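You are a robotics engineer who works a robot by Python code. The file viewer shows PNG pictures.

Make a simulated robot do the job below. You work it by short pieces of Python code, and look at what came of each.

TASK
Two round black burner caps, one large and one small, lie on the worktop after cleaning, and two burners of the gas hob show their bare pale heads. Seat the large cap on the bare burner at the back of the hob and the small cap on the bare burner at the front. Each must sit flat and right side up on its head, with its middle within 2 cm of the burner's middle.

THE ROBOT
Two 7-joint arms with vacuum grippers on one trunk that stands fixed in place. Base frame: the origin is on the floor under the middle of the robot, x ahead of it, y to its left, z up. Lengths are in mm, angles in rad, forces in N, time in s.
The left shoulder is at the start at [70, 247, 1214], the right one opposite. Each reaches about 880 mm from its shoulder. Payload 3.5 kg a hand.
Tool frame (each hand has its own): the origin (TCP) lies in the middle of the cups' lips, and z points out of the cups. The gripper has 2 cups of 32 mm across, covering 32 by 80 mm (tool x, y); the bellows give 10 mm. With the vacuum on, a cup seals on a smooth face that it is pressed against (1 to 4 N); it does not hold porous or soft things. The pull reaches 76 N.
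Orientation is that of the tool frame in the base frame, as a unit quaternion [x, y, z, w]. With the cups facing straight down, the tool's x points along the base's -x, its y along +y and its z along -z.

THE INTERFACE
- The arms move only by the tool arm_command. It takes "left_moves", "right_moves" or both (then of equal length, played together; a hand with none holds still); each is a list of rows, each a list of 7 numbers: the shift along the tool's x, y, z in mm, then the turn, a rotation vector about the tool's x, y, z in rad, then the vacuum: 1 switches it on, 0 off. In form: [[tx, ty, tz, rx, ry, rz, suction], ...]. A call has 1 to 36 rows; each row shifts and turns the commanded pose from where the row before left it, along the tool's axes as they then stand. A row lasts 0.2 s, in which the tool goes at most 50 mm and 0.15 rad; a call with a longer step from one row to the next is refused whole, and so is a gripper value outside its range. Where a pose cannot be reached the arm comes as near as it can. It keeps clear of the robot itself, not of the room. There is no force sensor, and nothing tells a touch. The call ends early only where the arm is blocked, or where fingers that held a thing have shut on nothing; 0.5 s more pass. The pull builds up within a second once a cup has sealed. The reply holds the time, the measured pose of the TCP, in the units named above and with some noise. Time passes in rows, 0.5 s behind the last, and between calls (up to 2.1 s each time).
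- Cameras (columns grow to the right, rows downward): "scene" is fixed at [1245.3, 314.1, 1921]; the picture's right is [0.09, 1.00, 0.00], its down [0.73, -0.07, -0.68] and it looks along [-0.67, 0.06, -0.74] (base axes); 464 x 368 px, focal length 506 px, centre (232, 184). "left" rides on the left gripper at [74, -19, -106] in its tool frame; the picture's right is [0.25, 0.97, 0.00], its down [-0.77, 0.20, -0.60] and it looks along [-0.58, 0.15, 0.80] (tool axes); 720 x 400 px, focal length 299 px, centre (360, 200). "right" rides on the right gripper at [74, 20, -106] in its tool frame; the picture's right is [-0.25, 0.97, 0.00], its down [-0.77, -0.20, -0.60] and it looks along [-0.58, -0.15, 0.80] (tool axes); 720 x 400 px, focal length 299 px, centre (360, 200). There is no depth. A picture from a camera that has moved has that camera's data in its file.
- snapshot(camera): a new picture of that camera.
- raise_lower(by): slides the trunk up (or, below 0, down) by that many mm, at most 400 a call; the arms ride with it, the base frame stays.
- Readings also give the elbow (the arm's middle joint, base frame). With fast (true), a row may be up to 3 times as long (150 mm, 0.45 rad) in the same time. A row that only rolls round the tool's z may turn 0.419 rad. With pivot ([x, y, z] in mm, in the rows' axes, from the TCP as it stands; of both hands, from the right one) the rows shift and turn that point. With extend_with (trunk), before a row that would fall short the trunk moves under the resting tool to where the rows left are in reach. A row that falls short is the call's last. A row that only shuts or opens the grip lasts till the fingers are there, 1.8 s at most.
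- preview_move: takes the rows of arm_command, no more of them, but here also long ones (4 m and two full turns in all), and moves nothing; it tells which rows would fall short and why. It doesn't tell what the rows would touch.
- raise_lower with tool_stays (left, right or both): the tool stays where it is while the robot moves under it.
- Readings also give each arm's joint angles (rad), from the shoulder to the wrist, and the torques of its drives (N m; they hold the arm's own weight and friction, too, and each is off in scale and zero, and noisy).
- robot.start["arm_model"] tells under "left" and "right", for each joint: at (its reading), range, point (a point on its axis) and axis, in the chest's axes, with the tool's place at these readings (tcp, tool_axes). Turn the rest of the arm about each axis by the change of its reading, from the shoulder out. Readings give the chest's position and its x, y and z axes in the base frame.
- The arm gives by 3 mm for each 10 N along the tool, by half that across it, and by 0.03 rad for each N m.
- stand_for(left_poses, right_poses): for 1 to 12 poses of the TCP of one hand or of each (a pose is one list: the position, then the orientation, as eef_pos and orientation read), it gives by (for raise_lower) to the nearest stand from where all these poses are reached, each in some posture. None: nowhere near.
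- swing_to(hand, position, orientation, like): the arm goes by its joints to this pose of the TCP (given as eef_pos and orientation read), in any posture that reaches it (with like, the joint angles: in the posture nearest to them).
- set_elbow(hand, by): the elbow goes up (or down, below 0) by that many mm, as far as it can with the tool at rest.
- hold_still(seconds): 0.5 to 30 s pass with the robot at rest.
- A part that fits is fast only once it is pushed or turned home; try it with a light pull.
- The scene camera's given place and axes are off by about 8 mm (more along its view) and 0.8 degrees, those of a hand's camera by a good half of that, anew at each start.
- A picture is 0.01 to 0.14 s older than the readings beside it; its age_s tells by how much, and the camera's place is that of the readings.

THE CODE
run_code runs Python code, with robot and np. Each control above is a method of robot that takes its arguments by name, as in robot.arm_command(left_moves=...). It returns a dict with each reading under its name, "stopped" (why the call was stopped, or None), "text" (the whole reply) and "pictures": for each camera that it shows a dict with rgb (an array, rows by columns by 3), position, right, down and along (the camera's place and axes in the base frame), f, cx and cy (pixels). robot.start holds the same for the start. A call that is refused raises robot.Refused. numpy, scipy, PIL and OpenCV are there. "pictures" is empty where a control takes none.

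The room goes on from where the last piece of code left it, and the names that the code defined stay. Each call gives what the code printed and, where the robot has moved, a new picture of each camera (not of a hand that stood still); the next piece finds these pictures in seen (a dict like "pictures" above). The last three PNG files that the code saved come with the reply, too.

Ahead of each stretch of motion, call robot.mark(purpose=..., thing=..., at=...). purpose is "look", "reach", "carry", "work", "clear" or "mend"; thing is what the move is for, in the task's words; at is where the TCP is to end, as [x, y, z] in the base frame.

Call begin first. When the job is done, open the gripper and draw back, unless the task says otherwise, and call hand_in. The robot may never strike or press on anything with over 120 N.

Request:
begin()

```text
The code runs in /workdir/runs/start0.
time: 0.0
left_eef_pos: [399.6, 467.3, 1187.0]
left_orientation: [-0.001, 1.0, 0.0, 0.0]
left_joint angles: [2.592, -0.157, -1.126, 1.953, -0.911, -0.838, -0.283]
left_joint torques: [14.85, -3.32, -4.58, -5.95, -0.06, 0.12, -0.04]
left_elbow: [266.3, 219.8, 1510.1]
right_eef_pos: [454.6, 54.1, 1130.5]
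right_orientation: [0.0, 1.0, 0.0, -0.001]
right_joint angles: [2.368, -0.084, 1.124, 1.635, 0.984, -0.761, 0.195]
right_joint torques: [14.54, 4.42, 5.89, -4.17, 0.0, -0.15, 0.0]
right_elbow: [326.9, -187.9, 1455.5]
trunk travel left (down, up): [-709.0, 131.0]
chest position: [-0.6, -0.3, 1212.9]
chest axes: [[1.0, 0.0, -0.0001], [0.0, 1.0, -0.0001], [0.0001, 0.0001, 1.0]]
at 0 s; pictures: scene, right, left
```

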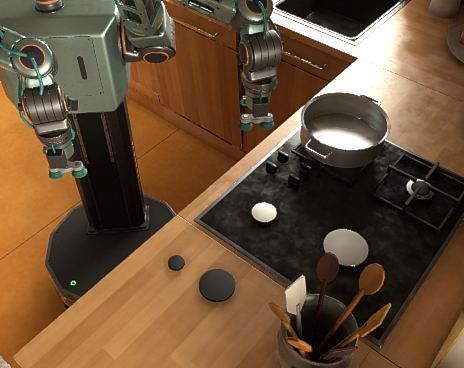

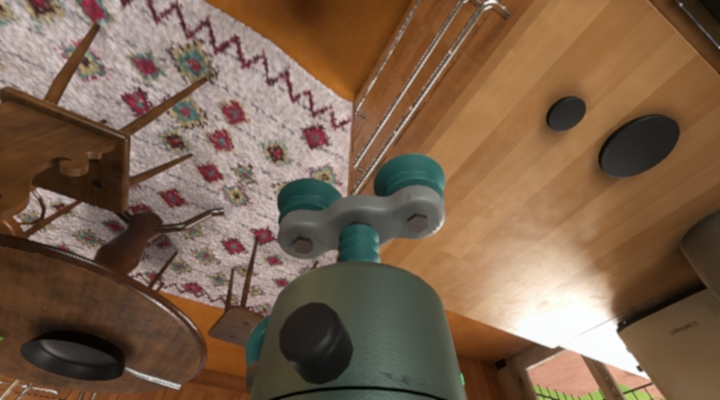

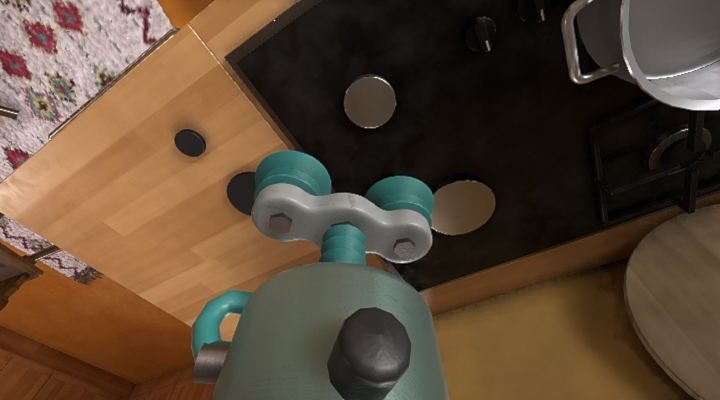

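```python
from PIL import Image
import cv2
P=robot.start['pictures']
for k,v in P.items():
    print(k,{a:b for a,b in v.items() if a!='rgb'})
    Image.fromarray(v['rgb']).resize((v['rgb'].shape[1]*(3 if k=='scene' else 2),v['rgb'].shape[0]*(3 if k=='scene' else 2)),Image.LANCZOS).save(k+'_big.png')
print(robot.start['arm_model'])
print(robot.start.keys())
```

```text
scene {'position': array([1245.3,  314.1, 1921. ]), 'right': array([0.0905, 0.9959, 0.    ]), 'down': array([ 0.7336, -0.0667, -0.6763]), 'along': array([-0.6735,  0.0612, -0.7366]), 'f': 505.5, 'cx': 232.0, 'cy': 184.0, 'age_s': 0.016}
right {'position': array([ 381.7,   72.5, 1233.4]), 'right': array([0.2534, 0.9674, 0.0019]), 'down': array([ 0.77  , -0.2029,  0.6049]), 'along': array([ 0.5855, -0.1518, -0.7964]), 'f': 299.0, 'cx': 360.0, 'cy': 200.0, 'age_s': 0.042}
left {'position': array([ 324.1,  446.5, 1292.8]), 'right': array([-2.532e-01,  9.674e-01,  3.000e-04]), 'down': array([0.7701, 0.2014, 0.6053]), 'along': array([ 0.5856,  0.1535, -0.7959]), 'f': 299.0, 'cx': 360.0, 'cy': 200.0, 'age_s': 0.037}
{'left': {'at': [2.59234, -0.15778, -1.12661, 1.95337, -0.91106, -0.83723, -0.28327], 'range': [[-1.15192, 2.96706], [-0.40143, 2.56563], [-2.56563, 2.56563], [0.03491, 2.51327], [-1.46608, 1.46608], [-2.00713, 2.00713], [-3.00197, 3.00197]], 'point': [[69.8, 174.1, 0.1], [69.8, 246.6, 0.1], [125.1, 229.7, 90.4], [267.7, 218.1, 297.8], [343.1, 450.8, 215.9], [398.5, 466.9, 163.9], [398.5, 466.9, 108.9]], 'axis': [[0.0, -1.0, -0.0001], [-0.853, -0.0001, 0.5219], [-0.5154, 0.1572, -0.8424], [-0.7349, 0.4244, 0.5289], [0.6427, 0.187, 0.743], [0.2794, -0.9602, 0.0], [-0.0002, -0.0001, 1.0]], 'slides': [False, False, False, False, False, False, False], 'tcp': [398.5, 466.9, -26.1], 'tool_axes': [[-1.0, 0.0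, -0.0002], [0.0, 1.0, 0.0001], [0.0002, 0.0001, -1.0]]}, 'right': {'at': [2.36841, -0.08395, 1.12382, 1.63468, 0.98437, -0.76044, 0.19635], 'range': [[-1.15192, 2.96706], [-0.40143, 2.56563], [-2.56563, 2.56563], [0.03491, 2.51327], [-1.46608, 1.46608], [-2.00713, 2.00713], [-3.00197, 3.00197]], 'point': [[69.8, -174.3, 0.1], [69.8, -246.9, 0.1], [144.4, -237.9, 76.5], [326.4, -189.0, 243.8], [402.7, 43.6, 162.6], [455.2, 54.1, 106.3], [455.2, 54.1, 51.3]], 'axis': [[0.0, -1.0, -0.0001], [0.7157, 0.0001, -0.6984], [0.6959, 0.0838, 0.7132], [-0.6707, 0.4307, 0.6039], [-0.7109, -0.141, -0.689], [0.1949, -0.9808, -0.0004], [-0.0004, 0.0004, -1.0]], 'slides': [False, False, False, False, False, False, False], 'tcp': [455.1, 54.2, -83.7], 'tool_axes': [[-1.0, 0.0001, 0.0004], [0.0001, 1.0, 0.0004], [-0.0004, 0.0004, -1.0]]}}
dict_keys(['stopped', 'text', 'time', 'left_eef_pos', 'left_orientation', 'left_joint angles', 'left_joint torques', 'left_elbow', 'right_eef_pos', 'right_orientation', 'right_joint angles', 'right_joint torques', 'right_elbow', 'trunk travel left (down, up)', 'chest position', 'chest axes', 'pictures', 'arm_model'])
at 0 s; pictures: scene_big.png, right_big.png, left_big.png
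```

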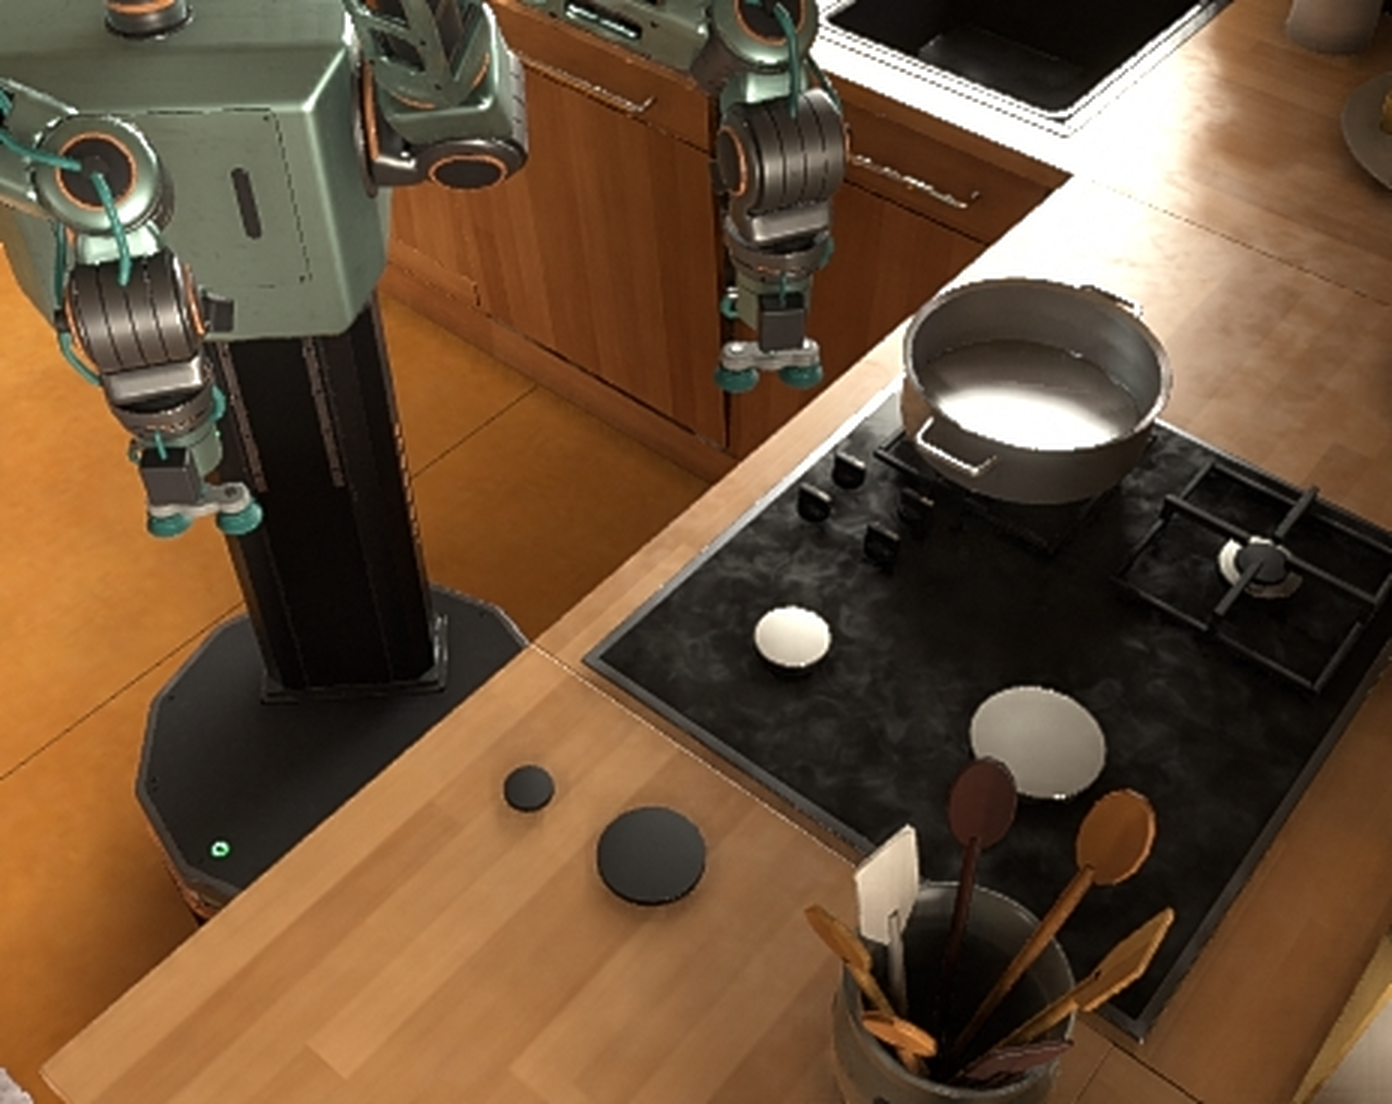

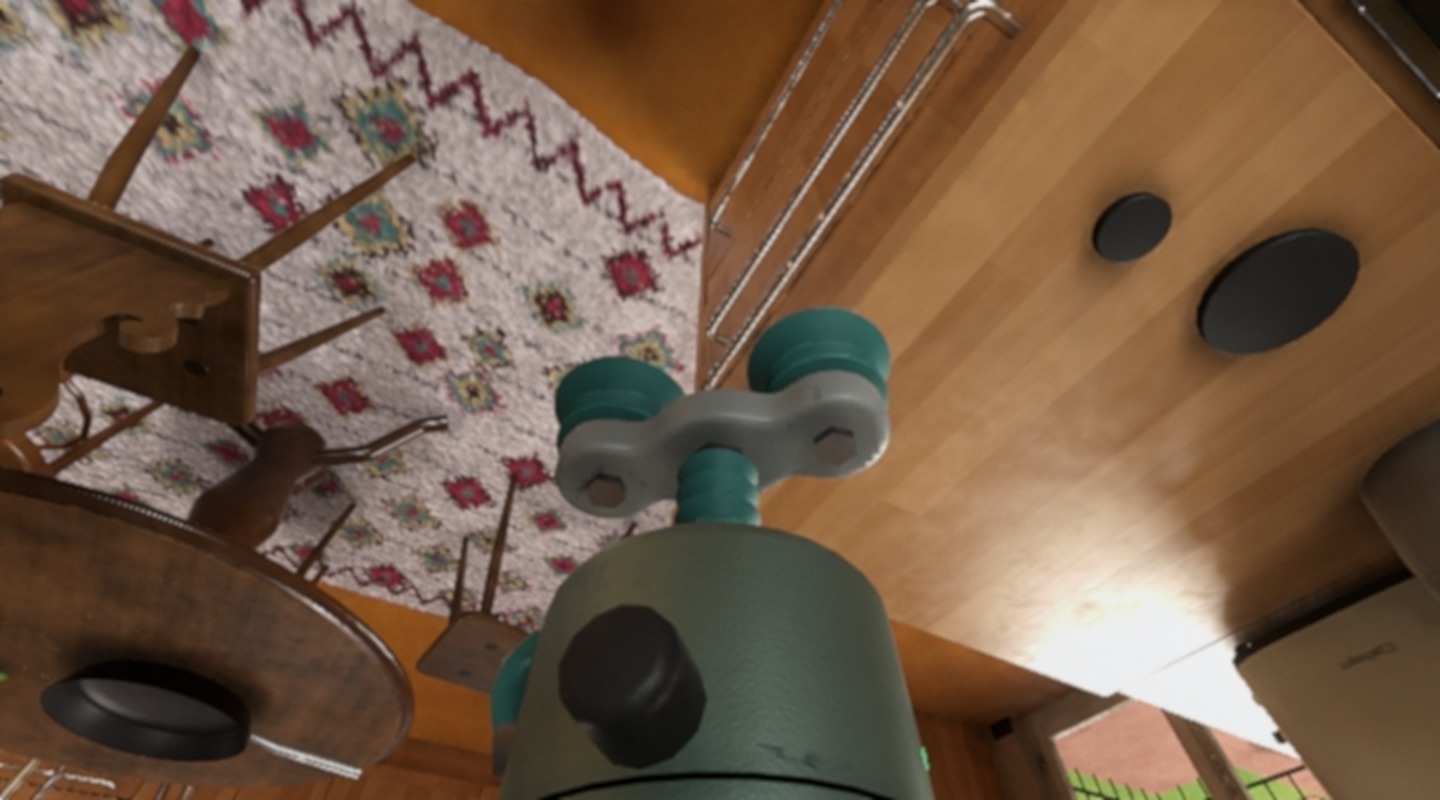

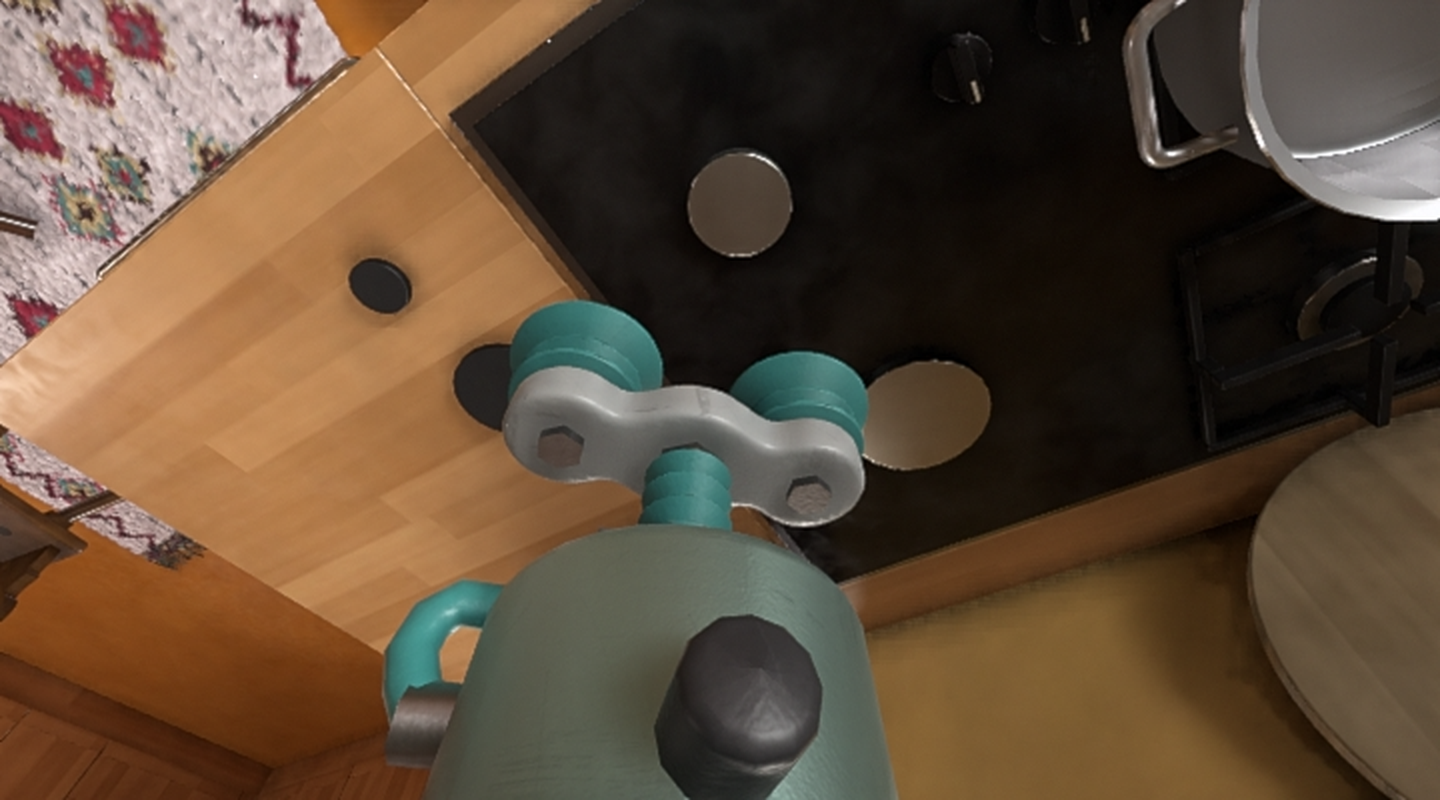

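```python
def ray(c,u,v):
    d=np.array(c['along'])+np.array(c['right'])*(u-c['cx'])/c['f']+np.array(c['down'])*(v-c['cy'])/c['f']
    return np.array(c['position'],float),d/np.linalg.norm(d)
def proj(c,p):
    d=np.asarray(p,float)-c['position']
    z=d@c['along']
    return np.stack([c['cx']+c['f']*(d@c['right'])/z,c['cy']+c['f']*(d@c['down'])/z],-1)
def tri(obs):
    A=np.zeros((3,3));b=np.zeros(3);R=[]
    for c,u,v in obs:
        o,d=ray(c,u,v);M=np.eye(3)-np.outer(d,d);A+=M;b+=M@o;R.append((o,M))
    p=np.linalg.solve(A,b)
    return p.round(1),[round(float(np.linalg.norm(M@(p-o))),1) for o,M in R]
def onz(c,u,v,z):
    o,d=ray(c,u,v);return o+d*(z-o[2])/d[2]
S,L,Rr=P['scene'],P['left'],P['right']
print('small',tri([(S,529/3,787/3),(L,380/2,286/2),(Rr,1133/2,227/2)]))
print('small LR',tri([(L,380/2,286/2),(Rr,1133/2,227/2)]))
print('large',tri([(S,651/3,853/3),(Rr,1280/2,290/2)]))
print('front',tri([(S,793/3,636/3),(L,740/2,204/2)]))
print('back',tri([(S,1038/3,741/3),(L,923/2,415/2)]))
print('hob corner',tri([(S,584/3,659/3),(L,451/2,116/2)]))
print('seam',tri([(S,530/3,644/3),(L,378/2,48/2)]))
def crop(c,x0,y0,x1,y1,s,g=1):
    a=c['rgb'][y0:y1,x0:x1]
    a=(255*(a/255.)**g).astype(np.uint8)
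    return Image.fromarray(a).resize(((x1-x0)*s,(y1-y0)*s),Image.BICUBIC)
crop(S,150,180,400,368,6,.7).save('a.png')
crop(Rr,520,70,720,200,7,.6).save('b.png')
crop(L,160,50,520,260,4,.6).save('c.png')
```

```text
small (array([563.2, 256.8, 913.5]), [13.1, 9.2, 6.7])
small LR (array([564.3, 264.9, 910.9]), [3.4, 3.4])
large (array([624.9, 342.7, 913. ]), [9.0, 9.0])
front (array([441.8, 479.8, 930.1]), [10.4, 10.4])
back (array([563.2, 659.5, 931.6]), [10.7, 10.7])
hob corner (array([440. , 302.2, 909.6]), [10.7, 10.7])
seam (array([415.1, 257.6, 901.6]), [12.5, 12.5])
at 0 s; pictures: a.png, b.png, c.png
```

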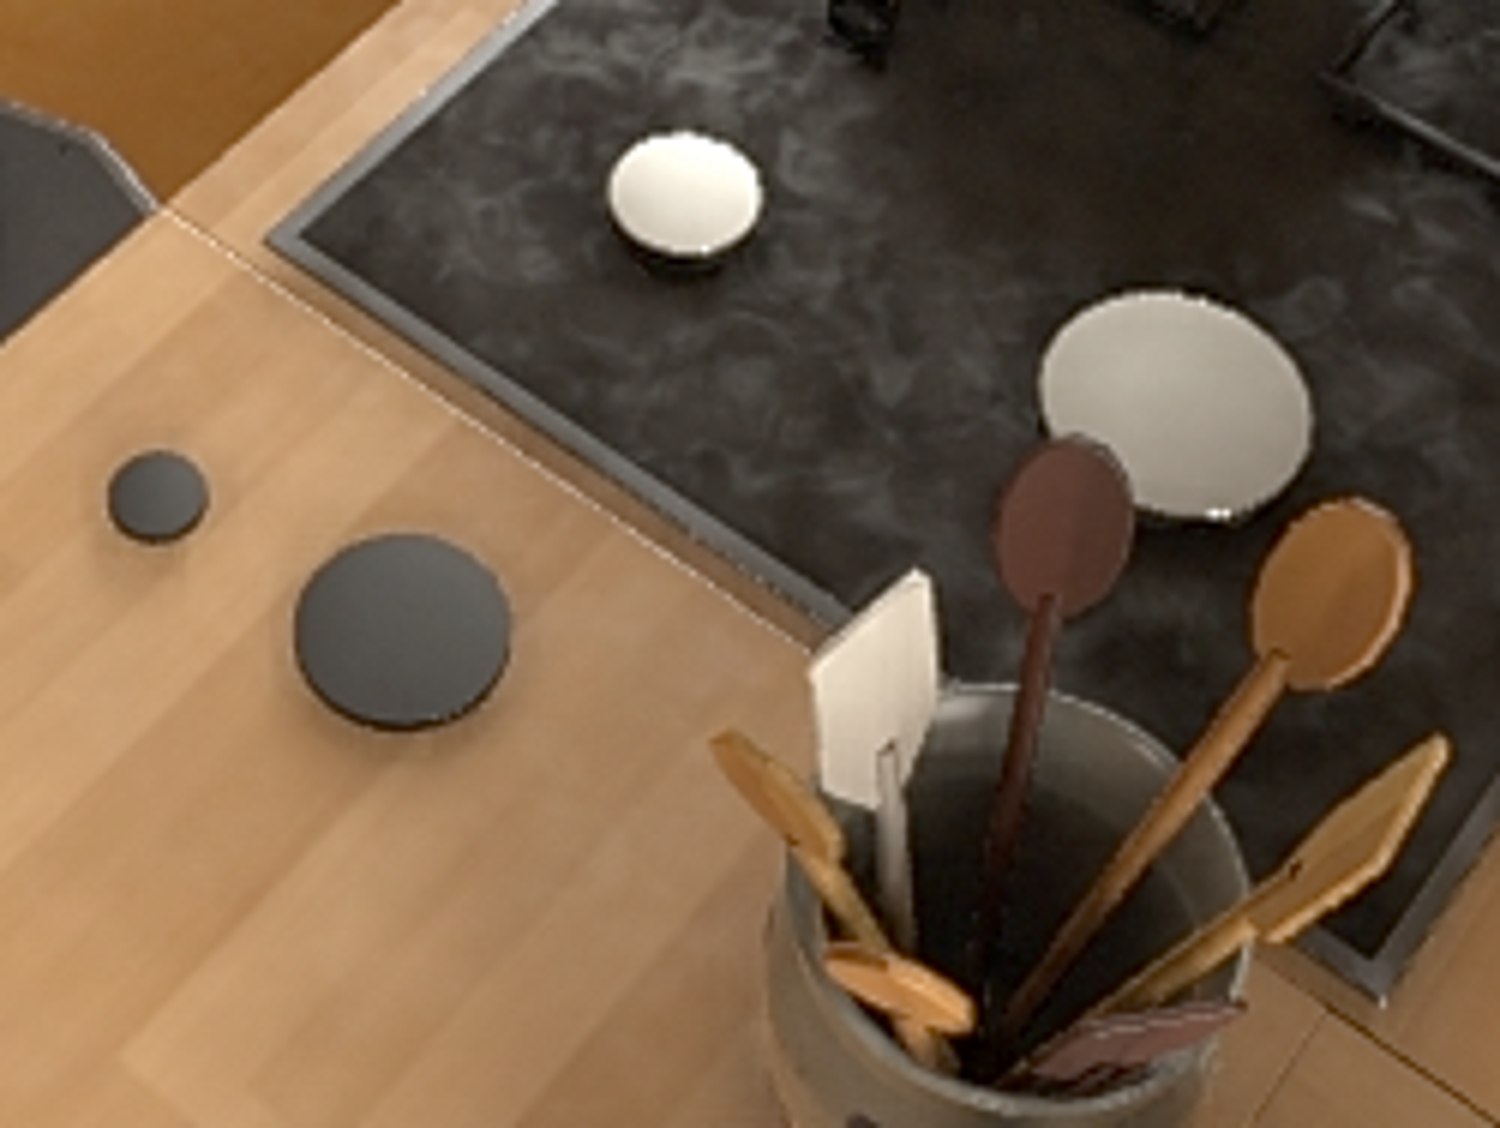

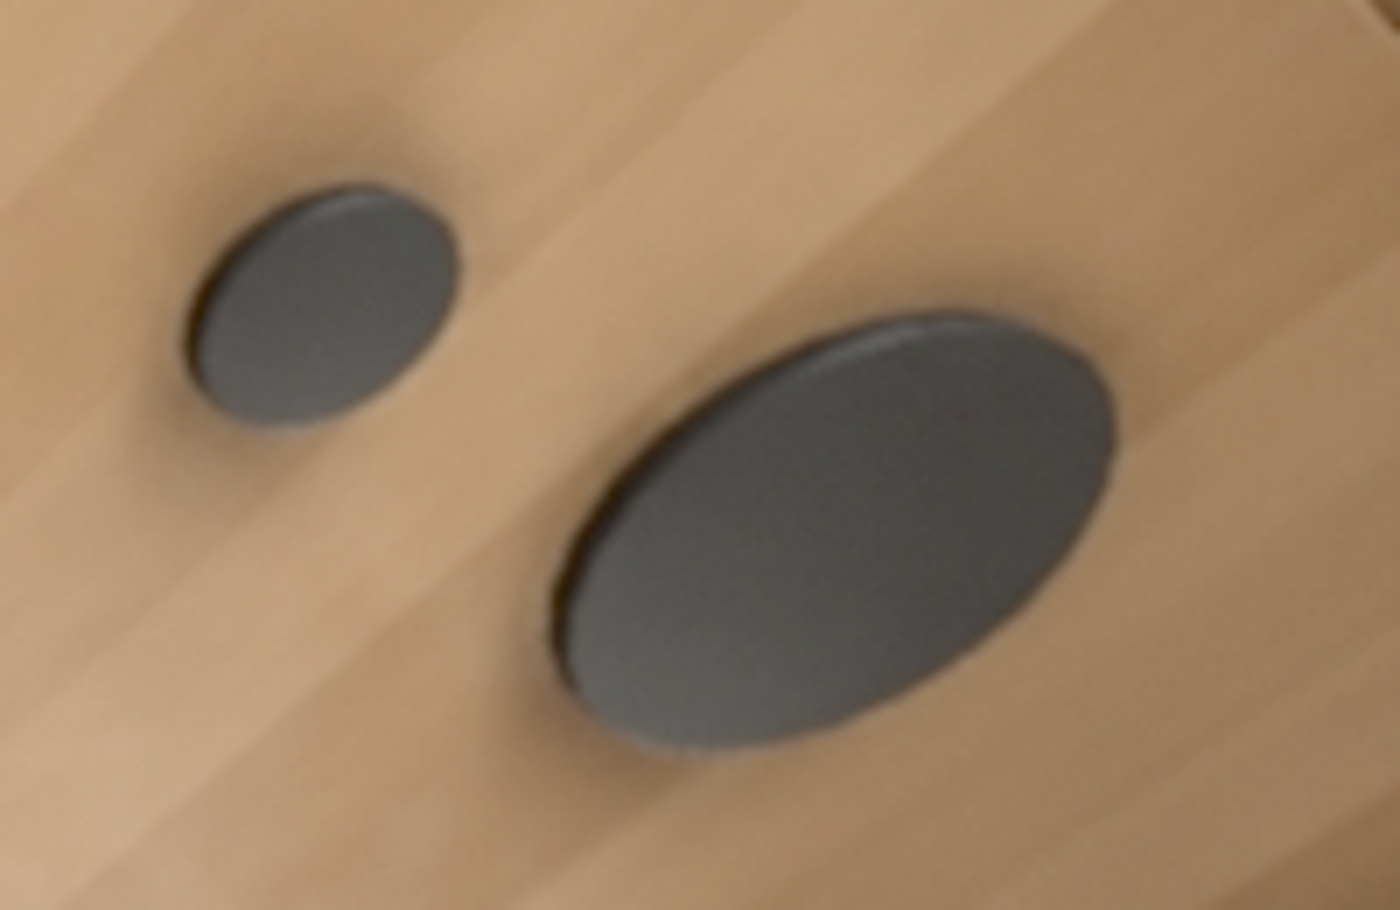

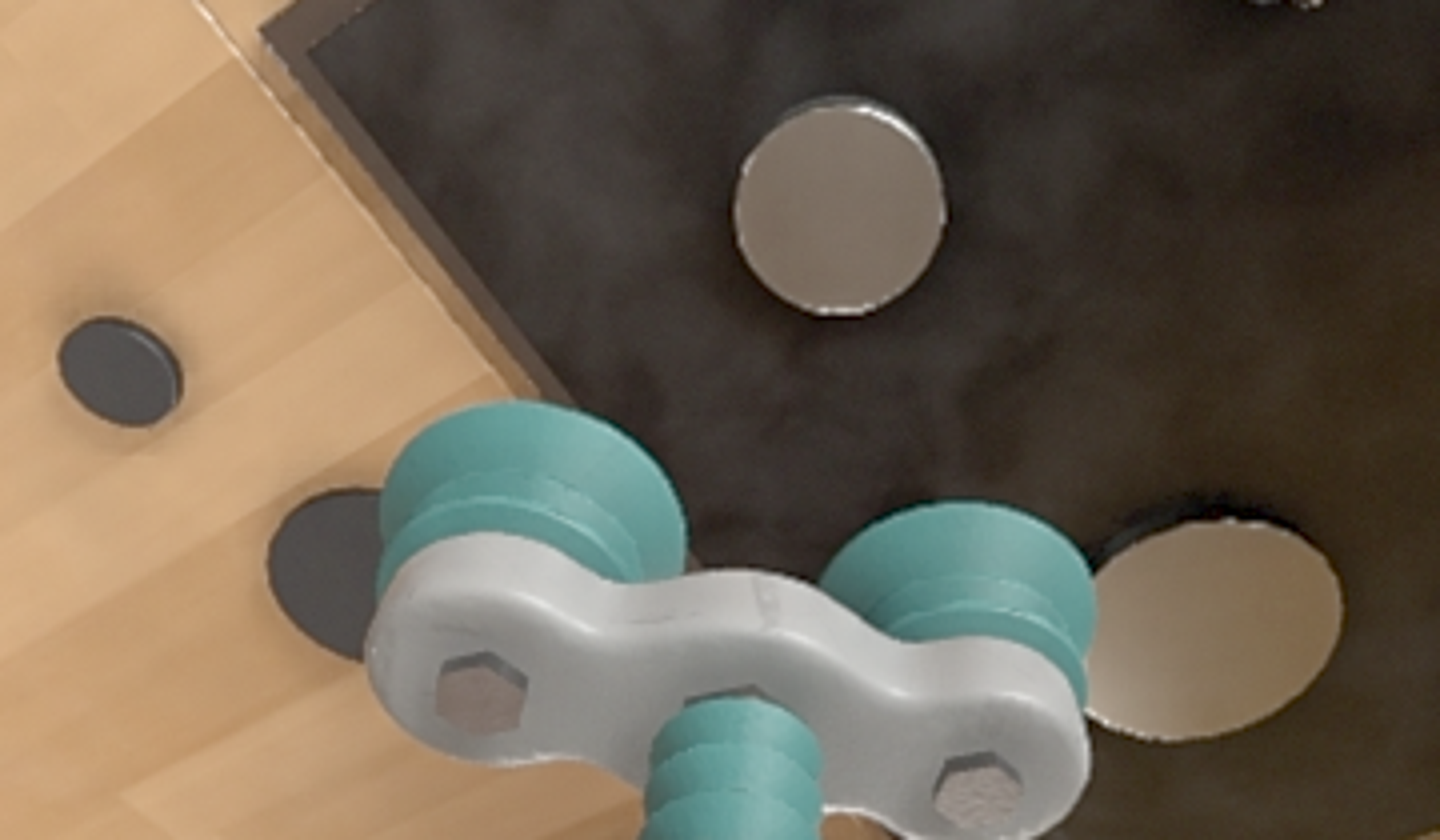

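```python
from scipy.spatial.transform import Rotation as Rot
from scipy.optimize import least_squares
from scipy.ndimage import map_coordinates, gaussian_filter1d
def avgshot(cam,n=5):
    rs=[robot.snapshot(camera=cam) for i in range(n)]
    c=dict(rs[0]['pictures'][cam])
    c['rgb']=np.mean([r['pictures'][cam]['rgb'].astype(float) for r in rs],0)
    for k in ['position','right','down','along']:
        c[k]=np.mean([r['pictures'][cam][k] for r in rs],0)
    c['rs']=[{k:v for k,v in r.items() if k!='pictures'} for r in rs]
    c['allpos']=np.array([r['pictures'][cam]['position'] for r in rs])
    return c
L0=avgshot('left');R0=avgshot('right');S0=avgshot('scene')
print(L0['rs'][0]);print(L0['allpos'],R0['allpos'])
print(L0['right'],L0['down'],L0['along'])
for u,v in [(327,267),(372,278),(296,292),(275,308)]:
    print([onz(S,u,v,z).round() for z in (1100,1200,1280)])
```

```text
{'stopped': None, 'text': 'taken', 'taken': ''}
[[ 324.1  446.5 1292.8]
 [ 324.1  446.5 1292.8]
 [ 324.1  446.5 1292.8]
 [ 324.1  446.5 1292.8]
 [ 324.1  446.5 1292.8]] [[ 381.7   72.5 1233.4]
 [ 381.7   72.5 1233.4]
 [ 381.7   72.5 1233.4]
 [ 381.7   72.5 1233.4]
 [ 381.7   72.5 1233.4]]
[-2.532e-01  9.674e-01  3.000e-04] [0.7701 0.2014 0.6053] [ 0.5856  0.1535 -0.7959]
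[array([ 726.,  544., 1100.]), array([ 789.,  516., 1200.]), array([ 840.,  494., 1280.])]
[array([ 758.,  623., 1100.]), array([ 817.,  586., 1200.]), array([ 865.,  555., 1280.])]
[array([ 774.,  475., 1100.]), array([ 832.,  456., 1200.]), array([ 878.,  440., 1280.])]
[array([ 803.,  432., 1100.]), array([ 857.,  418., 1200.]), array([ 900.,  406., 1280.])]
at 0 s; pictures: none, as the robot has not moved
```

```python
def orth(r,d,a):
    M=np.array([r,d,a],float).T;U,_,V=np.linalg.svd(M);return U@V
Rt0=Rot.from_quat([0,1,0,0]).as_matrix()
ML=Rt0.T@orth(L['right'],L['down'],L['along']); tL=np.array([74,-19,-106.])
MR=Rt0.T@orth(Rr['right'],Rr['down'],Rr['along']); tR=np.array([74,20,-106.])
print(ML.T,MR.T)
def circ(c,r,n=90,a0=0,a1=2*np.pi):
    t=np.linspace(a0,a1,n,endpoint=False);return np.array(c,float)+r*np.stack([np.cos(t),np.sin(t),0*t],1)
def mk(pos,M,like): return dict(position=np.array(pos,float),right=M[:,0],down=M[:,1],along=M[:,2],f=like['f'],cx=like['cx'],cy=like['cy'],rgb=like['rgb'])
def show(c,ptsl,box,s,name,g=.7):
    x0,y0,x1,y1=box
    im=np.array(crop(c,x0,y0,x1,y1,s,g))
    cols=[(255,0,0),(0,255,0),(0,128,255),(255,255,0),(255,0,255)]
    for i,pts in enumerate(ptsl):
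        for u,v in np.atleast_2d(pts):
            cv2.circle(im,(int(round((u-x0)*s-.5)),int(round((v-y0)*s-.5))),1,cols[i%5],-1)
    Image.fromarray(im).save(name)
for nm,t,M,c in [('a',tL,ML,L0),('b',tR,MR,R0)]:
    cc=mk(t,M,c)
    show(cc,[proj(cc,circ([0,-24,0],16)),proj(cc,circ([0,24,0],16))],(240,130,460,280),6,nm+'.png')
```

```text
[[ 2.53208744e-01  9.67411624e-01 -2.85260849e-04]
 [-7.70064570e-01  2.01376948e-01 -6.05349388e-01]
 [-5.85564590e-01  1.53499428e-01  7.95959821e-01]] [[-0.25339676  0.96736056 -0.0019059 ]
 [-0.77004428 -0.20290215 -0.6048657 ]
 [-0.58550993 -0.15180338  0.79632522]]
at 0 s; pictures: a.png, b.png
```

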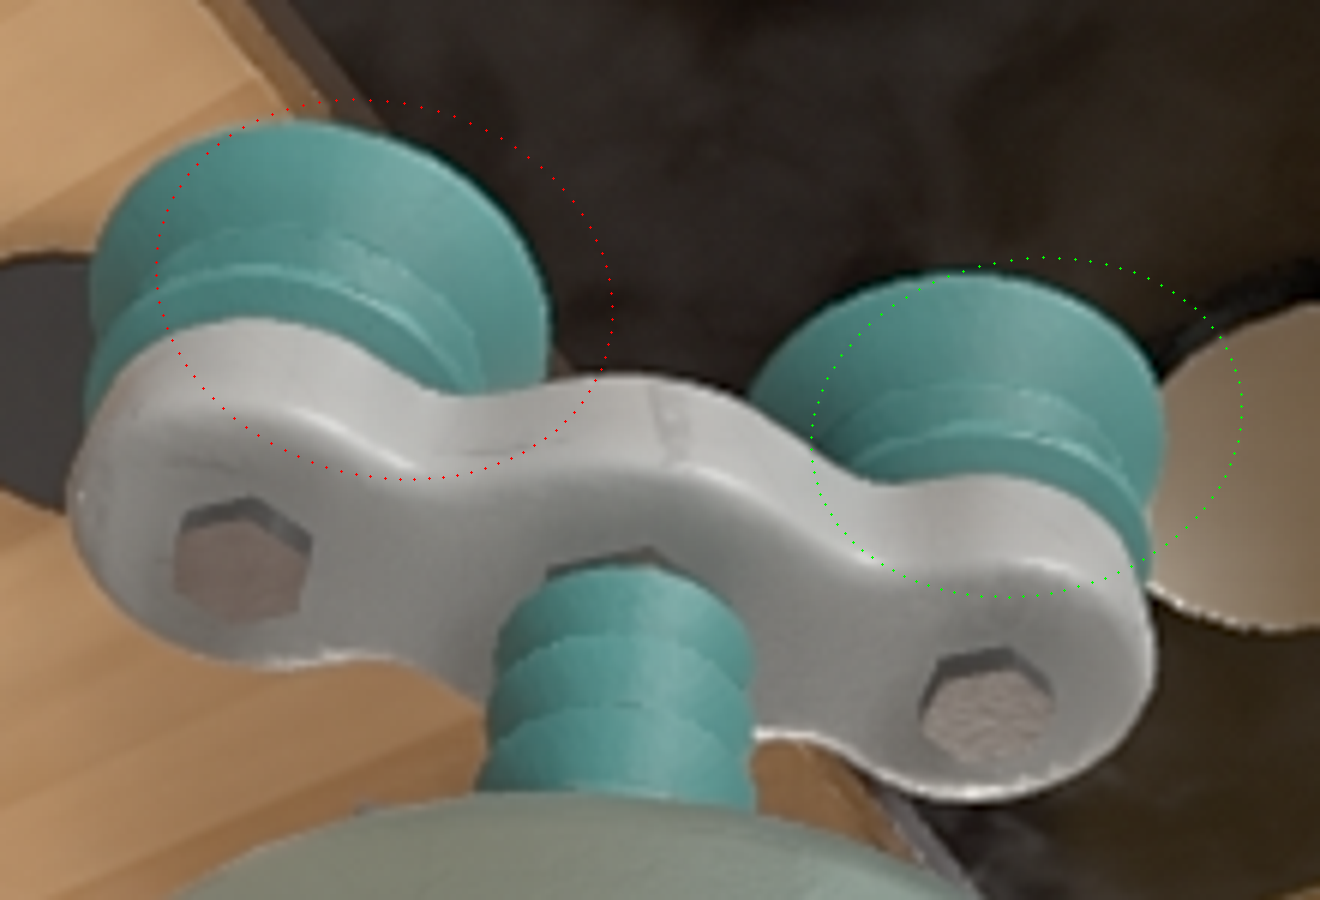

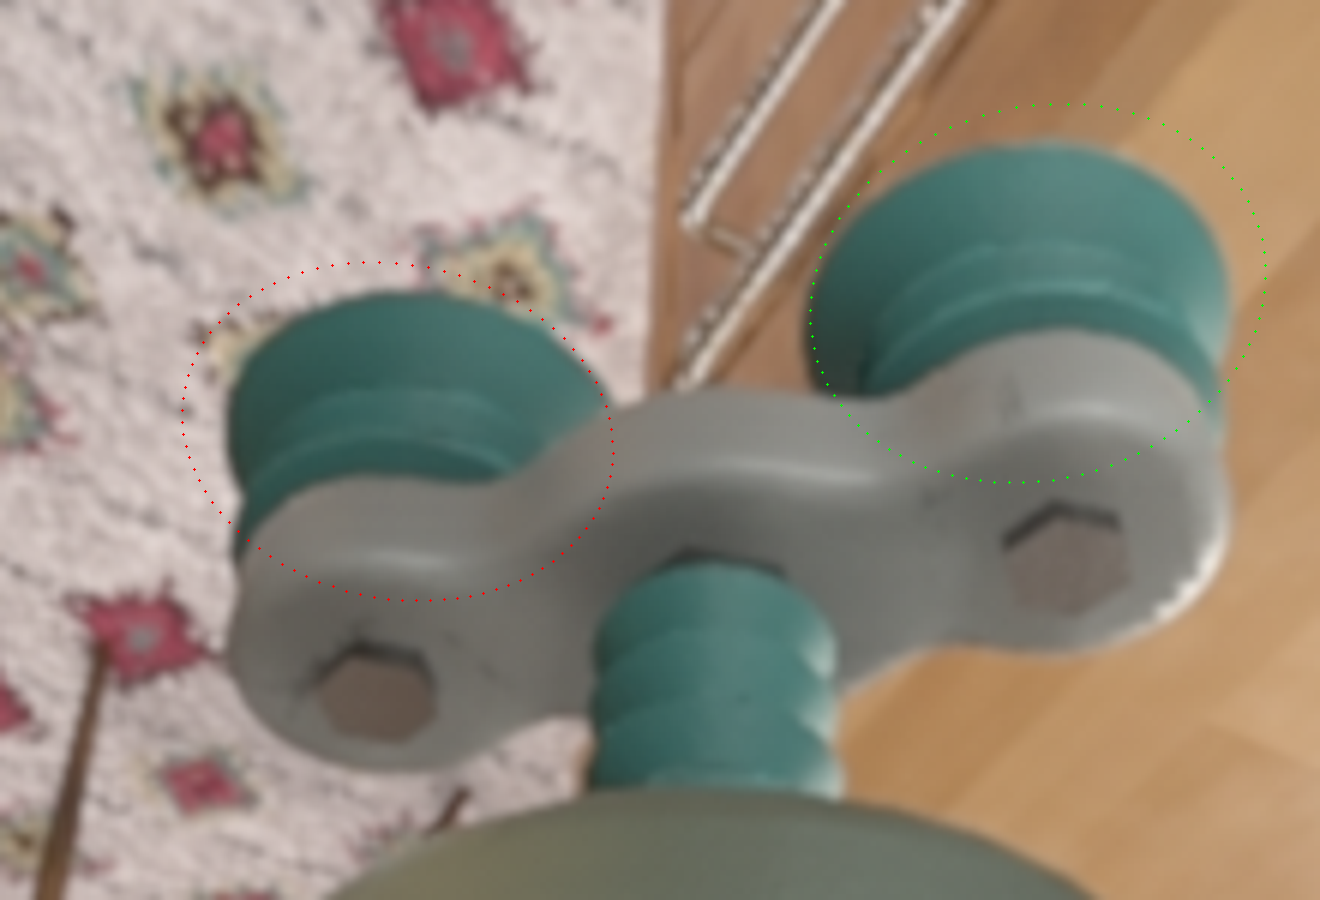

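```python
from skimage import measure
```

```text
Traceback (most recent call last):
  File "code5", line 2, in <module>
    from skimage import measure
ModuleNotFoundError: No module named 'skimage'
at 0 s; pictures: none, as the robot has not moved
```

```python
def teal(rgb):
    a=rgb.astype(float);return (a[...,1]>a[...,0]*1.25+4)&(a[...,2]>a[...,0]*1.15+3)
def comp(mask,seed):
    n,lab=cv2.connectedComponents(mask.astype(np.uint8));l=lab[int(seed[1]),int(seed[0])]
    assert l>0,'seed off'
    m=(lab==l).astype(np.uint8)
    cs,_=cv2.findContours(m,cv2.RETR_EXTERNAL,cv2.CHAIN_APPROX_NONE)
    return max(cs,key=len)[:,0,:].astype(float)+.5
def samp(a,p):
    return np.stack([map_coordinates(a[...,k].astype(float),[p[...,1]-.5,p[...,0]-.5],order=1,mode='nearest') for k in range(3)],-1)
def refine(rgb,ct,w=2.5):
    ct=gaussian_filter1d(ct,1.5,axis=0,mode='wrap')
    t=np.roll(ct,-2,0)-np.roll(ct,2,0);n=np.stack([t[:,1],-t[:,0]],1);n/=np.linalg.norm(n,axis=1)[:,None]+1e-9
    if np.sum(n*(ct-ct.mean(0)))<0:n=-n
    s=np.linspace(-w,w,21)+.5
    pr=samp(rgb,ct[:,None]+n[:,None]*s[None,:,None])
    ci,co=pr[:,0],pr[:,-1];d=co-ci
    fr=np.clip(np.einsum('ijk,ik->ij',pr-ci[:,None],d)/((d*d).sum(1)[:,None]+1e-6),0,1)
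    k=np.argmax(fr>=.5,1);k=np.clip(k,1,20);i=np.arange(len(ct))
    off=s[k-1]+(s[1]-s[0])*(.5-fr[i,k-1])/(fr[i,k]-fr[i,k-1]+1e-9)
    return ct+n*off[:,None],n,ci,co
def iswood(c): return (c[...,0]>75)&(c[...,0]>c[...,2]*1.35)&(c[...,0]>c[...,1]*1.12)
def capedge(c,seed,th=85):
    a=c['rgb'];m=(a[...,0]<th)&~teal(a)&~((a[...,0]>a[...,2]*1.5)&(a[...,0]>55))
    m=cv2.morphologyEx(m.astype(np.uint8),cv2.MORPH_OPEN,np.ones((3,3),np.uint8))
    p,n,ci,co=refine(a,comp(m,seed));return p[iswood(co)&~teal(ci)]
def buredge(c,seed,th=55):
    a=c['rgb'];m=(a[...,0]>th)&~teal(a)
    return refine(a,comp(m,seed))
def cupedge(c,seed):
    p,n,ci,co=refine(c['rgb'],comp(teal(c['rgb']),seed));return p,n
E={}
E['L','small']=capedge(L0,(190,143));E['R','small']=capedge(R0,(566,113));E['S','small']=capedge(S0,(176,262),95)
p=capedge(L0,(240,192));E['L','large']=p[p[:,0]<249]
E['R','large']=capedge(R0,(640,145));E['S','large']=capedge(S0,(217,285),95)
p,n,ci,co=buredge(L0,(370,102));E['L','front']=p[p[:,1]>86]
p,n,ci,co=buredge(S0,(264,212),120);E['S','front']=p
cL=dict(L0);cL['rgb']=L0['rgb'].copy();cL['rgb'][:,:436]=0
p,n,ci,co=buredge(cL,(465,205));E['L','back']=p[p[:,0]>440]
cS=dict(S0);cS['rgb']=S0['rgb'].copy()
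p,n,ci,co=buredge(cS,(346,245),100);E['S','back']=p[~((p[:,0]<342)&(p[:,1]>249))]
p,n=cupedge(L0,(292,160));E['L','cup-']=p[(n[:,1]<-.05)&(p[:,1]<(176+(p[:,0]-255)*.1))]
p,n=cupedge(L0,(400,185));E['L','cup+']=p[(n[:,1]<-.05)&(p[:,1]<(192+(p[:,0]-366)*.12))]
p,n=cupedge(R0,(308,187));E['R','cup-']=p[(n[:,1]<-.05)&(p[:,1]<(199-(p[:,0]-278)*.1))]
p,n=cupedge(R0,(410,163));E['R','cup+']=p[(n[:,1]<-.05)&(p[:,1]<(182-(p[:,0]-374)*.1))]
show(L0,[v for k,v in E.items() if k[0]=='L'],(160,60,510,250),4,'a.png')
show(R0,[v for k,v in E.items() if k[0]=='R'],(270,80,700,220),4,'b.png')
show(S0,[v for k,v in E.items() if k[0]=='S'],(150,190,390,320),6,'c.png')
```

```text
at 0 s; pictures: a.png, b.png, c.png
```

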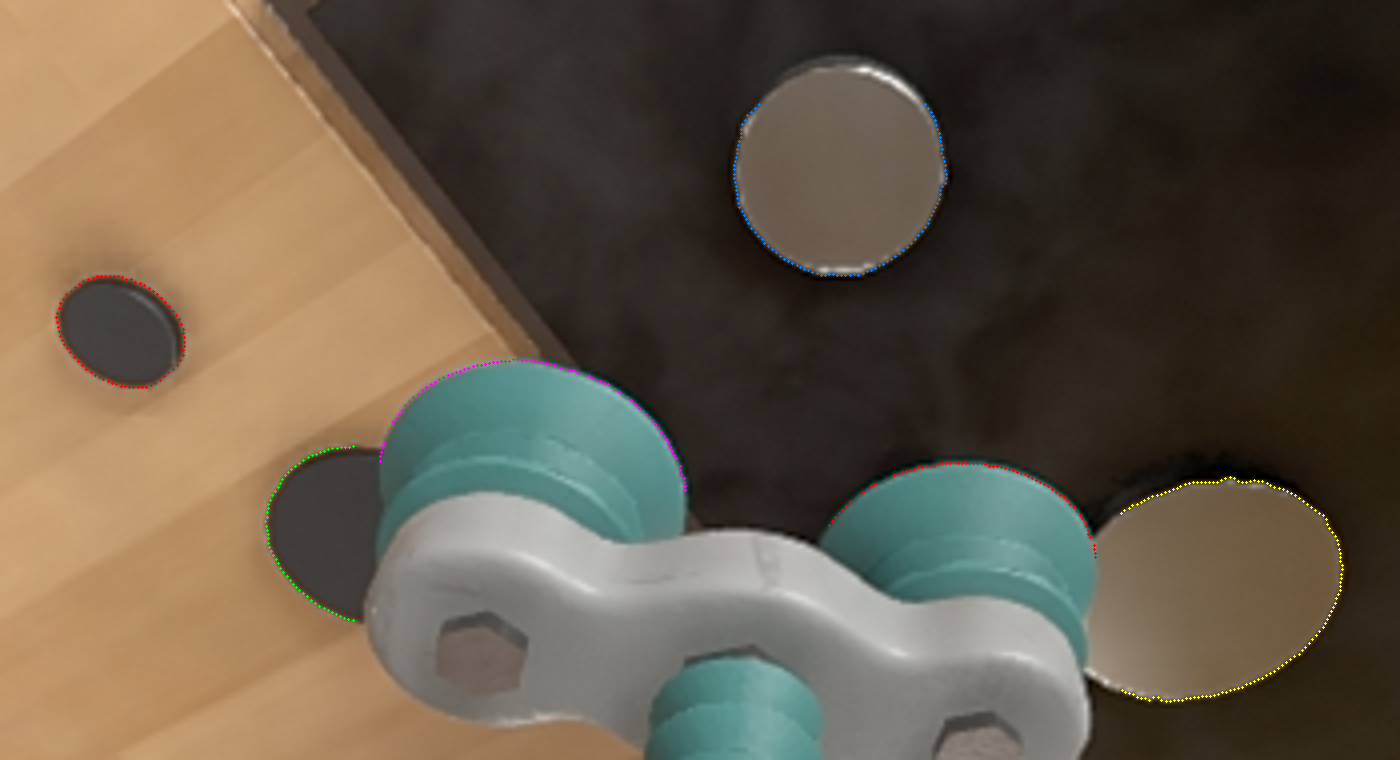

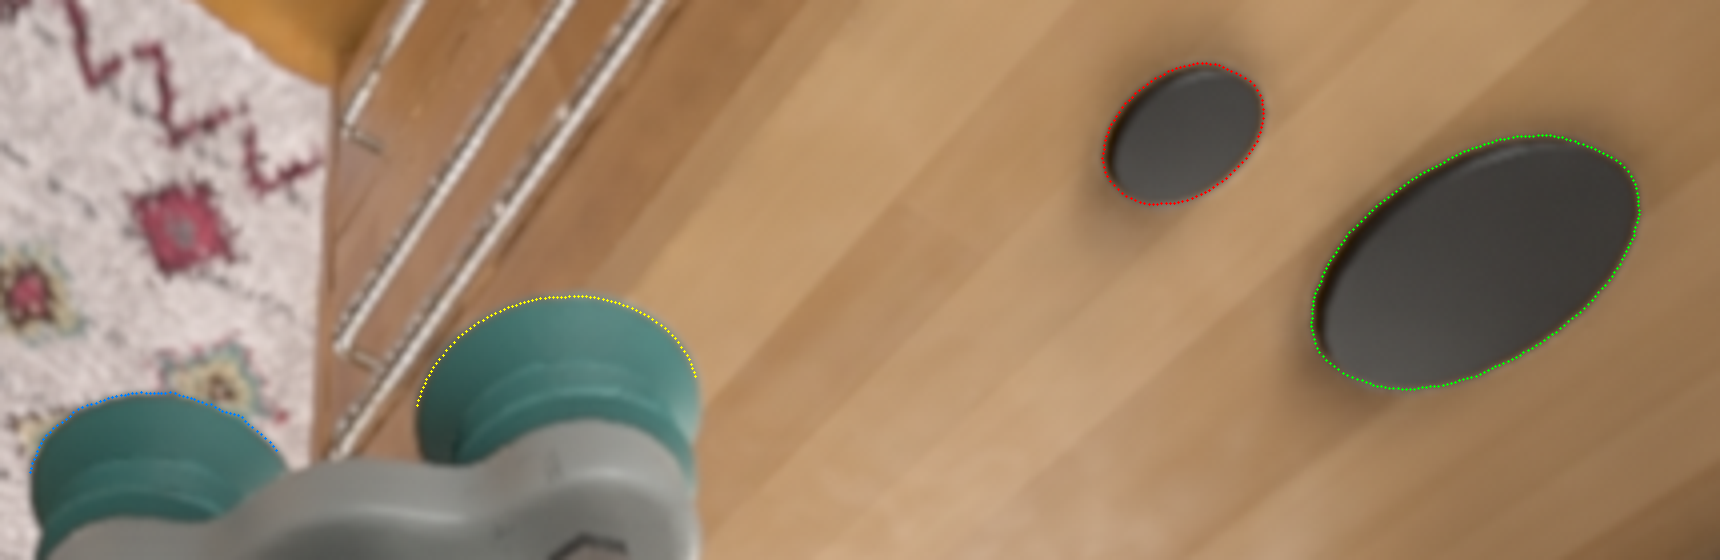

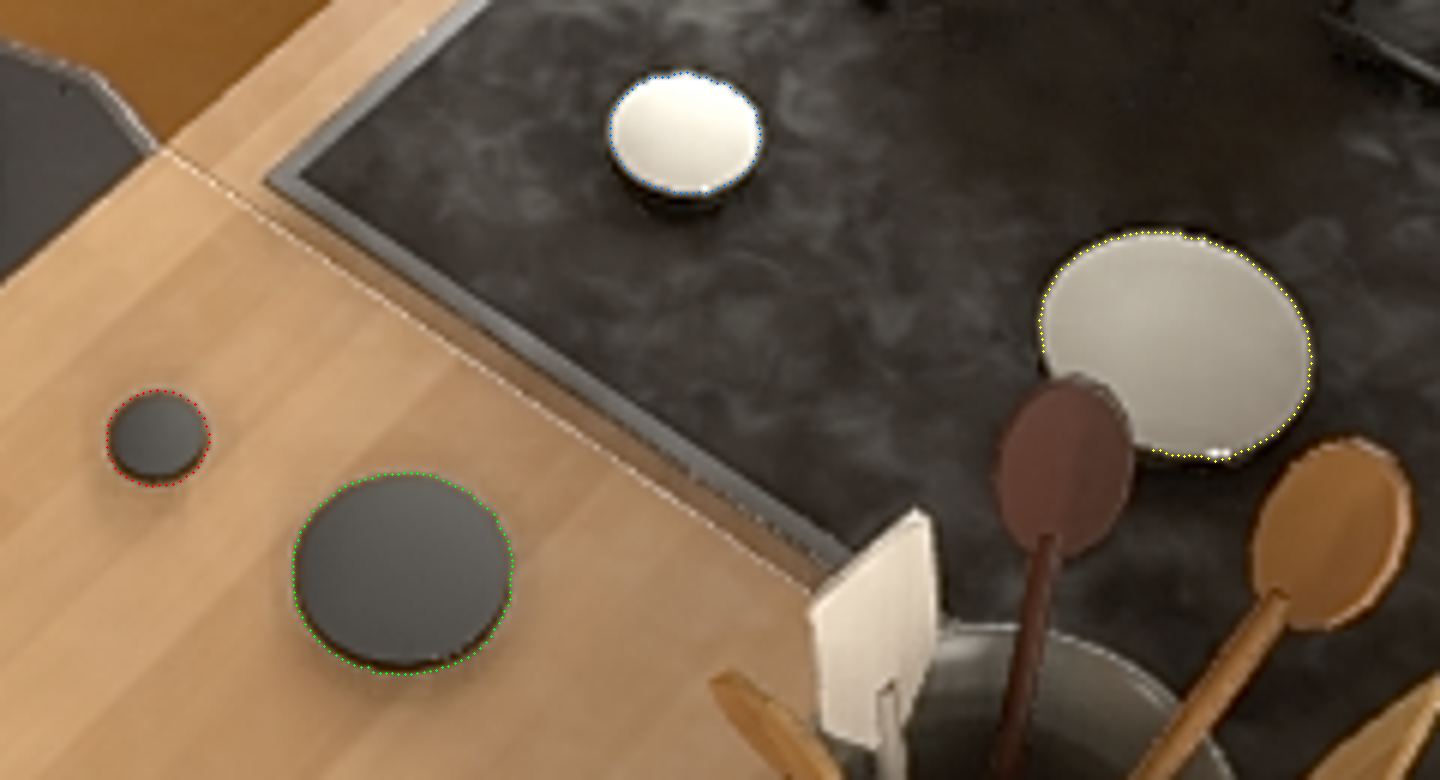

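```python
for nm,seed in [('Lcup-',(246,127)),('Lcup+',(267,126)),('Rcup-',(56,175)),('Rcup+',(80,174))]:
    p,n=cupedge(S0,seed);E['S',nm]=p[n[:,1]>.25]
show(S0,[v for k,v in E.items() if k[0]=='S'],(225,95,290,145),14,'a.png')
show(S0,[v for k,v in E.items() if k[0]=='S'],(35,145,100,195),14,'b.png')
# views: hand pose from the camera data
def fk(r,side):
    m=robot.start['arm_model'][side];q=np.array(r[side+'_joint angles'])-m['at']
    R=np.eye(3);t=np.zeros(3)
    for a,p,d in zip(m['axis'],m['point'],q):
        a=np.array(a)/np.linalg.norm(a);Ri=Rot.from_rotvec(a*d).as_matrix();ti=np.array(p)-Ri@p
        t=R@ti+t;R=R@Ri
    C=np.array(r['chest axes']).T
    return C@(R@m['tcp']+t)+r['chest position'],C@R@np.array(m['tool_axes']).T
def pose(r,side='left'): return np.array(r[side+'_eef_pos'],float),Rot.from_quat(r[side+'_orientation']).as_matrix()
print(fk(robot.start,'left')[0],fk(robot.start,'right')[0])
views=[]
pL=(pose(robot.start)[0]+fk(robot.start,'left')[0]+L['position']-Rt0@tL)/3
pR=(pose(robot.start,'right')[0]+fk(robot.start,'right')[0]+Rr['position']-Rt0@tR)/3
views.append(dict(cam='L',p=pL,R=Rt0,E={k[1]:v for k,v in E.items() if k[0]=='L'}))
views.append(dict(cam='R',p=pR,R=Rt0,E={k[1]:v for k,v in E.items() if k[0]=='R'}))
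SE={k[1]:v for k,v in E.items() if k[0]=='S' and 'cup' not in k[1]}
SC=[(0,-1,E['S','Lcup-']),(0,1,E['S','Lcup+']),(1,-1,E['S','Rcup-']),(1,1,E['S','Rcup+'])]
def cdist(o,M,f,cx,cy,pts,c,r):
    def g(q):
        d=np.c_[(q[:,0]-cx)/f,(q[:,1]-cy)/f,np.ones(len(q))]@M.T
        x=o+d*((c[2]-o[2])/d[:,2])[:,None]
        return np.hypot(x[:,0]-c[0],x[:,1]-c[1])-r
    g0=g(pts);gx=(g(pts+[.1,0])-g0)*10;gy=(g(pts+[0,.1])-g0)*10
    return g0/np.hypot(gx,gy)
names=dict(Lt=([0,0,0],3),Lr=([0,0,0],.006),Rt=([0,0,0],3),Rr=([0,0,0],.006),St=([0,0,0],8),Sr=([0,0,0],.012),
  small=([563,262,19.5],50),large=([625,345,42],50),zc=([913],50),h=([5],3),front=([442,480,31],50),back=([563,660,53],50),zb=([931],50),dzb=([0],1),cup=([16,24,0],np.array([.5,1,.5])))
def bundle(verbose=True):
    nm=dict(names)
    for i in range(len(views)): nm['vp%d'%i]=([0,0,0],.6);nm['vr%d'%i]=([0,0,0],.0015)
    x0=np.concatenate([np.array(v[0],float) for v in nm.values()]);sg=np.concatenate([np.ones(len(v[0]))*v[1] for v in nm.values()])
    def un(x):
        o={};i=0
        for k,v in nm.items(): o[k]=x[i:i+len(v[0])];i+=len(v[0])
        return o
    def obj(X,k,o,M,K,pts):
        x,y,r=X[k]
        if k in('small','large'):
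            z=X['zc'][0];return np.minimum(cdist(o,M,*K,pts,(x,y,z),r),cdist(o,M,*K,pts,(x,y,z-X['h'][0]),r))
        return cdist(o,M,*K,pts,(x,y,X['zb'][0]+(X['dzb'][0] if k=='back' else 0)),r)
    def res(u,rep=False):
        X=un(x0+u*sg);out=[u];hp=[]
        def add(lbl,d,s=.35):
            if rep: print(lbl,len(d),round(d.mean(),2),round(d.std(),2),end=' | ')
            out.append(d/s*min(1,np.sqrt(12/len(d))))
        for i,v in enumerate(views):
            p=v['p']+X['vp%d'%i];R=Rot.from_rotvec(X['vr%d'%i]).as_matrix()@v['R'];hp.append((p,R))
            t=(tL if v['cam']=='L' else tR)+X[v['cam']+'t'];M=Rot.from_rotvec(X[v['cam']+'r']).as_matrix()@(ML if v['cam']=='L' else MR)
            for k,pts in v['E'].items():
                if 'cup' in k: add((i,k),cdist(t,M,299,360,200,pts,(0,X['cup'][1]*(1 if k[-1]=='+' else -1),X['cup'][2]),X['cup'][0]))
                else: add((i,k),obj(X,k,p+R@t,R@M,(299,360,200),pts))
        o=S['position']+X['St'];M=Rot.from_rotvec(X['Sr']).as_matrix()@orth(S['right'],S['down'],S['along']);K=(505.5,232,184)
        for k,pts in SE.items(): add(('S',k),obj(X,k,o,M,K,pts))
        for i,s,pts in SC:
            p,R=hp[i];add(('S',i,s),cdist(R.T@(o-p),R.T@M,*K,pts,(0,s*X['cup'][1],X['cup'][2]),X['cup'][0]),1.)
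        return np.concatenate(out)
    sol=least_squares(res,np.zeros(len(x0)),loss='soft_l1',f_scale=2.5)
    sd=un(np.sqrt(np.diag(np.linalg.inv(sol.jac.T@sol.jac)))*sg);X=un(x0+sol.x*sg)
    if verbose:
        res(sol.x,True);print()
        for k in names: print(k,X[k].round(4 if k[-1]=='r' else 1),'+-',sd[k].round(4 if k[-1]=='r' else 1))
    return X
X=bundle()
```

```text
[ 397.8650666   466.56998717 1186.44268523] [ 454.19462758   53.97386069 1128.9425905 ]
(0, 'small') 75 0.07 0.14 | (0, 'large') 59 0.0 0.11 | (0, 'front') 105 0.02 0.28 | (0, 'back') 129 -0.01 0.22 | (0, 'cup-') 94 0.03 0.21 | (0, 'cup+') 76 0.03 0.16 | (1, 'small') 97 -0.09 0.14 | (1, 'large') 196 -0.06 0.19 | (1, 'cup-') 67 0.0 0.22 | (1, 'cup+') 79 -0.07 0.17 | ('S', 'small') 41 0.08 0.12 | ('S', 'large') 95 0.1 0.16 | ('S', 'front') 62 -0.04 0.16 | ('S', 'back') 93 0.03 0.24 | ('S', 0, -1) 11 0.21 0.3 | ('S', 0, 1) 12 -0.28 0.21 | ('S', 1, -1) 10 -0.19 0.08 | ('S', 1, 1) 15 0.42 0.25 | 
Lt [ 2.2  5.  -2. ] +- [0.6 0.4 0.8]
Lr [0.0041 0.0141 0.0013] +- [0.0026 0.0035 0.0017]
Rt [ 7.2  2.  -6.2] +- [0.7 0.4 0.9]
Rr [ 0.0016 -0.0049  0.004 ] +- [0.0025 0.0039 0.0018]
St [-10.    5.9   0.6] +- [4.7 4.6 4.4]
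Sr [ 0.0144 -0.0047 -0.0072] +- [0.0032 0.0049 0.0029]
small [560.2 269.   19.7] +- [1.  0.8 0.1]
large [628.9 360.4  41.7] +- [1.1 0.9 0.2]
zc [914.2] +- [1.5]
h [6.1] +- [0.5]
front [438.  494.9  32.3] +- [1.  0.9 0.2]
back [561.8 675.1  54.1] +- [1.2 1.5 0.3]
zb [928.4] +- [1.6]
dzb [0.2] +- [0.6]
cup [16.2 23.8  0.2] +- [0.1 0.2 0.5]
at 0 s; pictures: a.png, b.png
```

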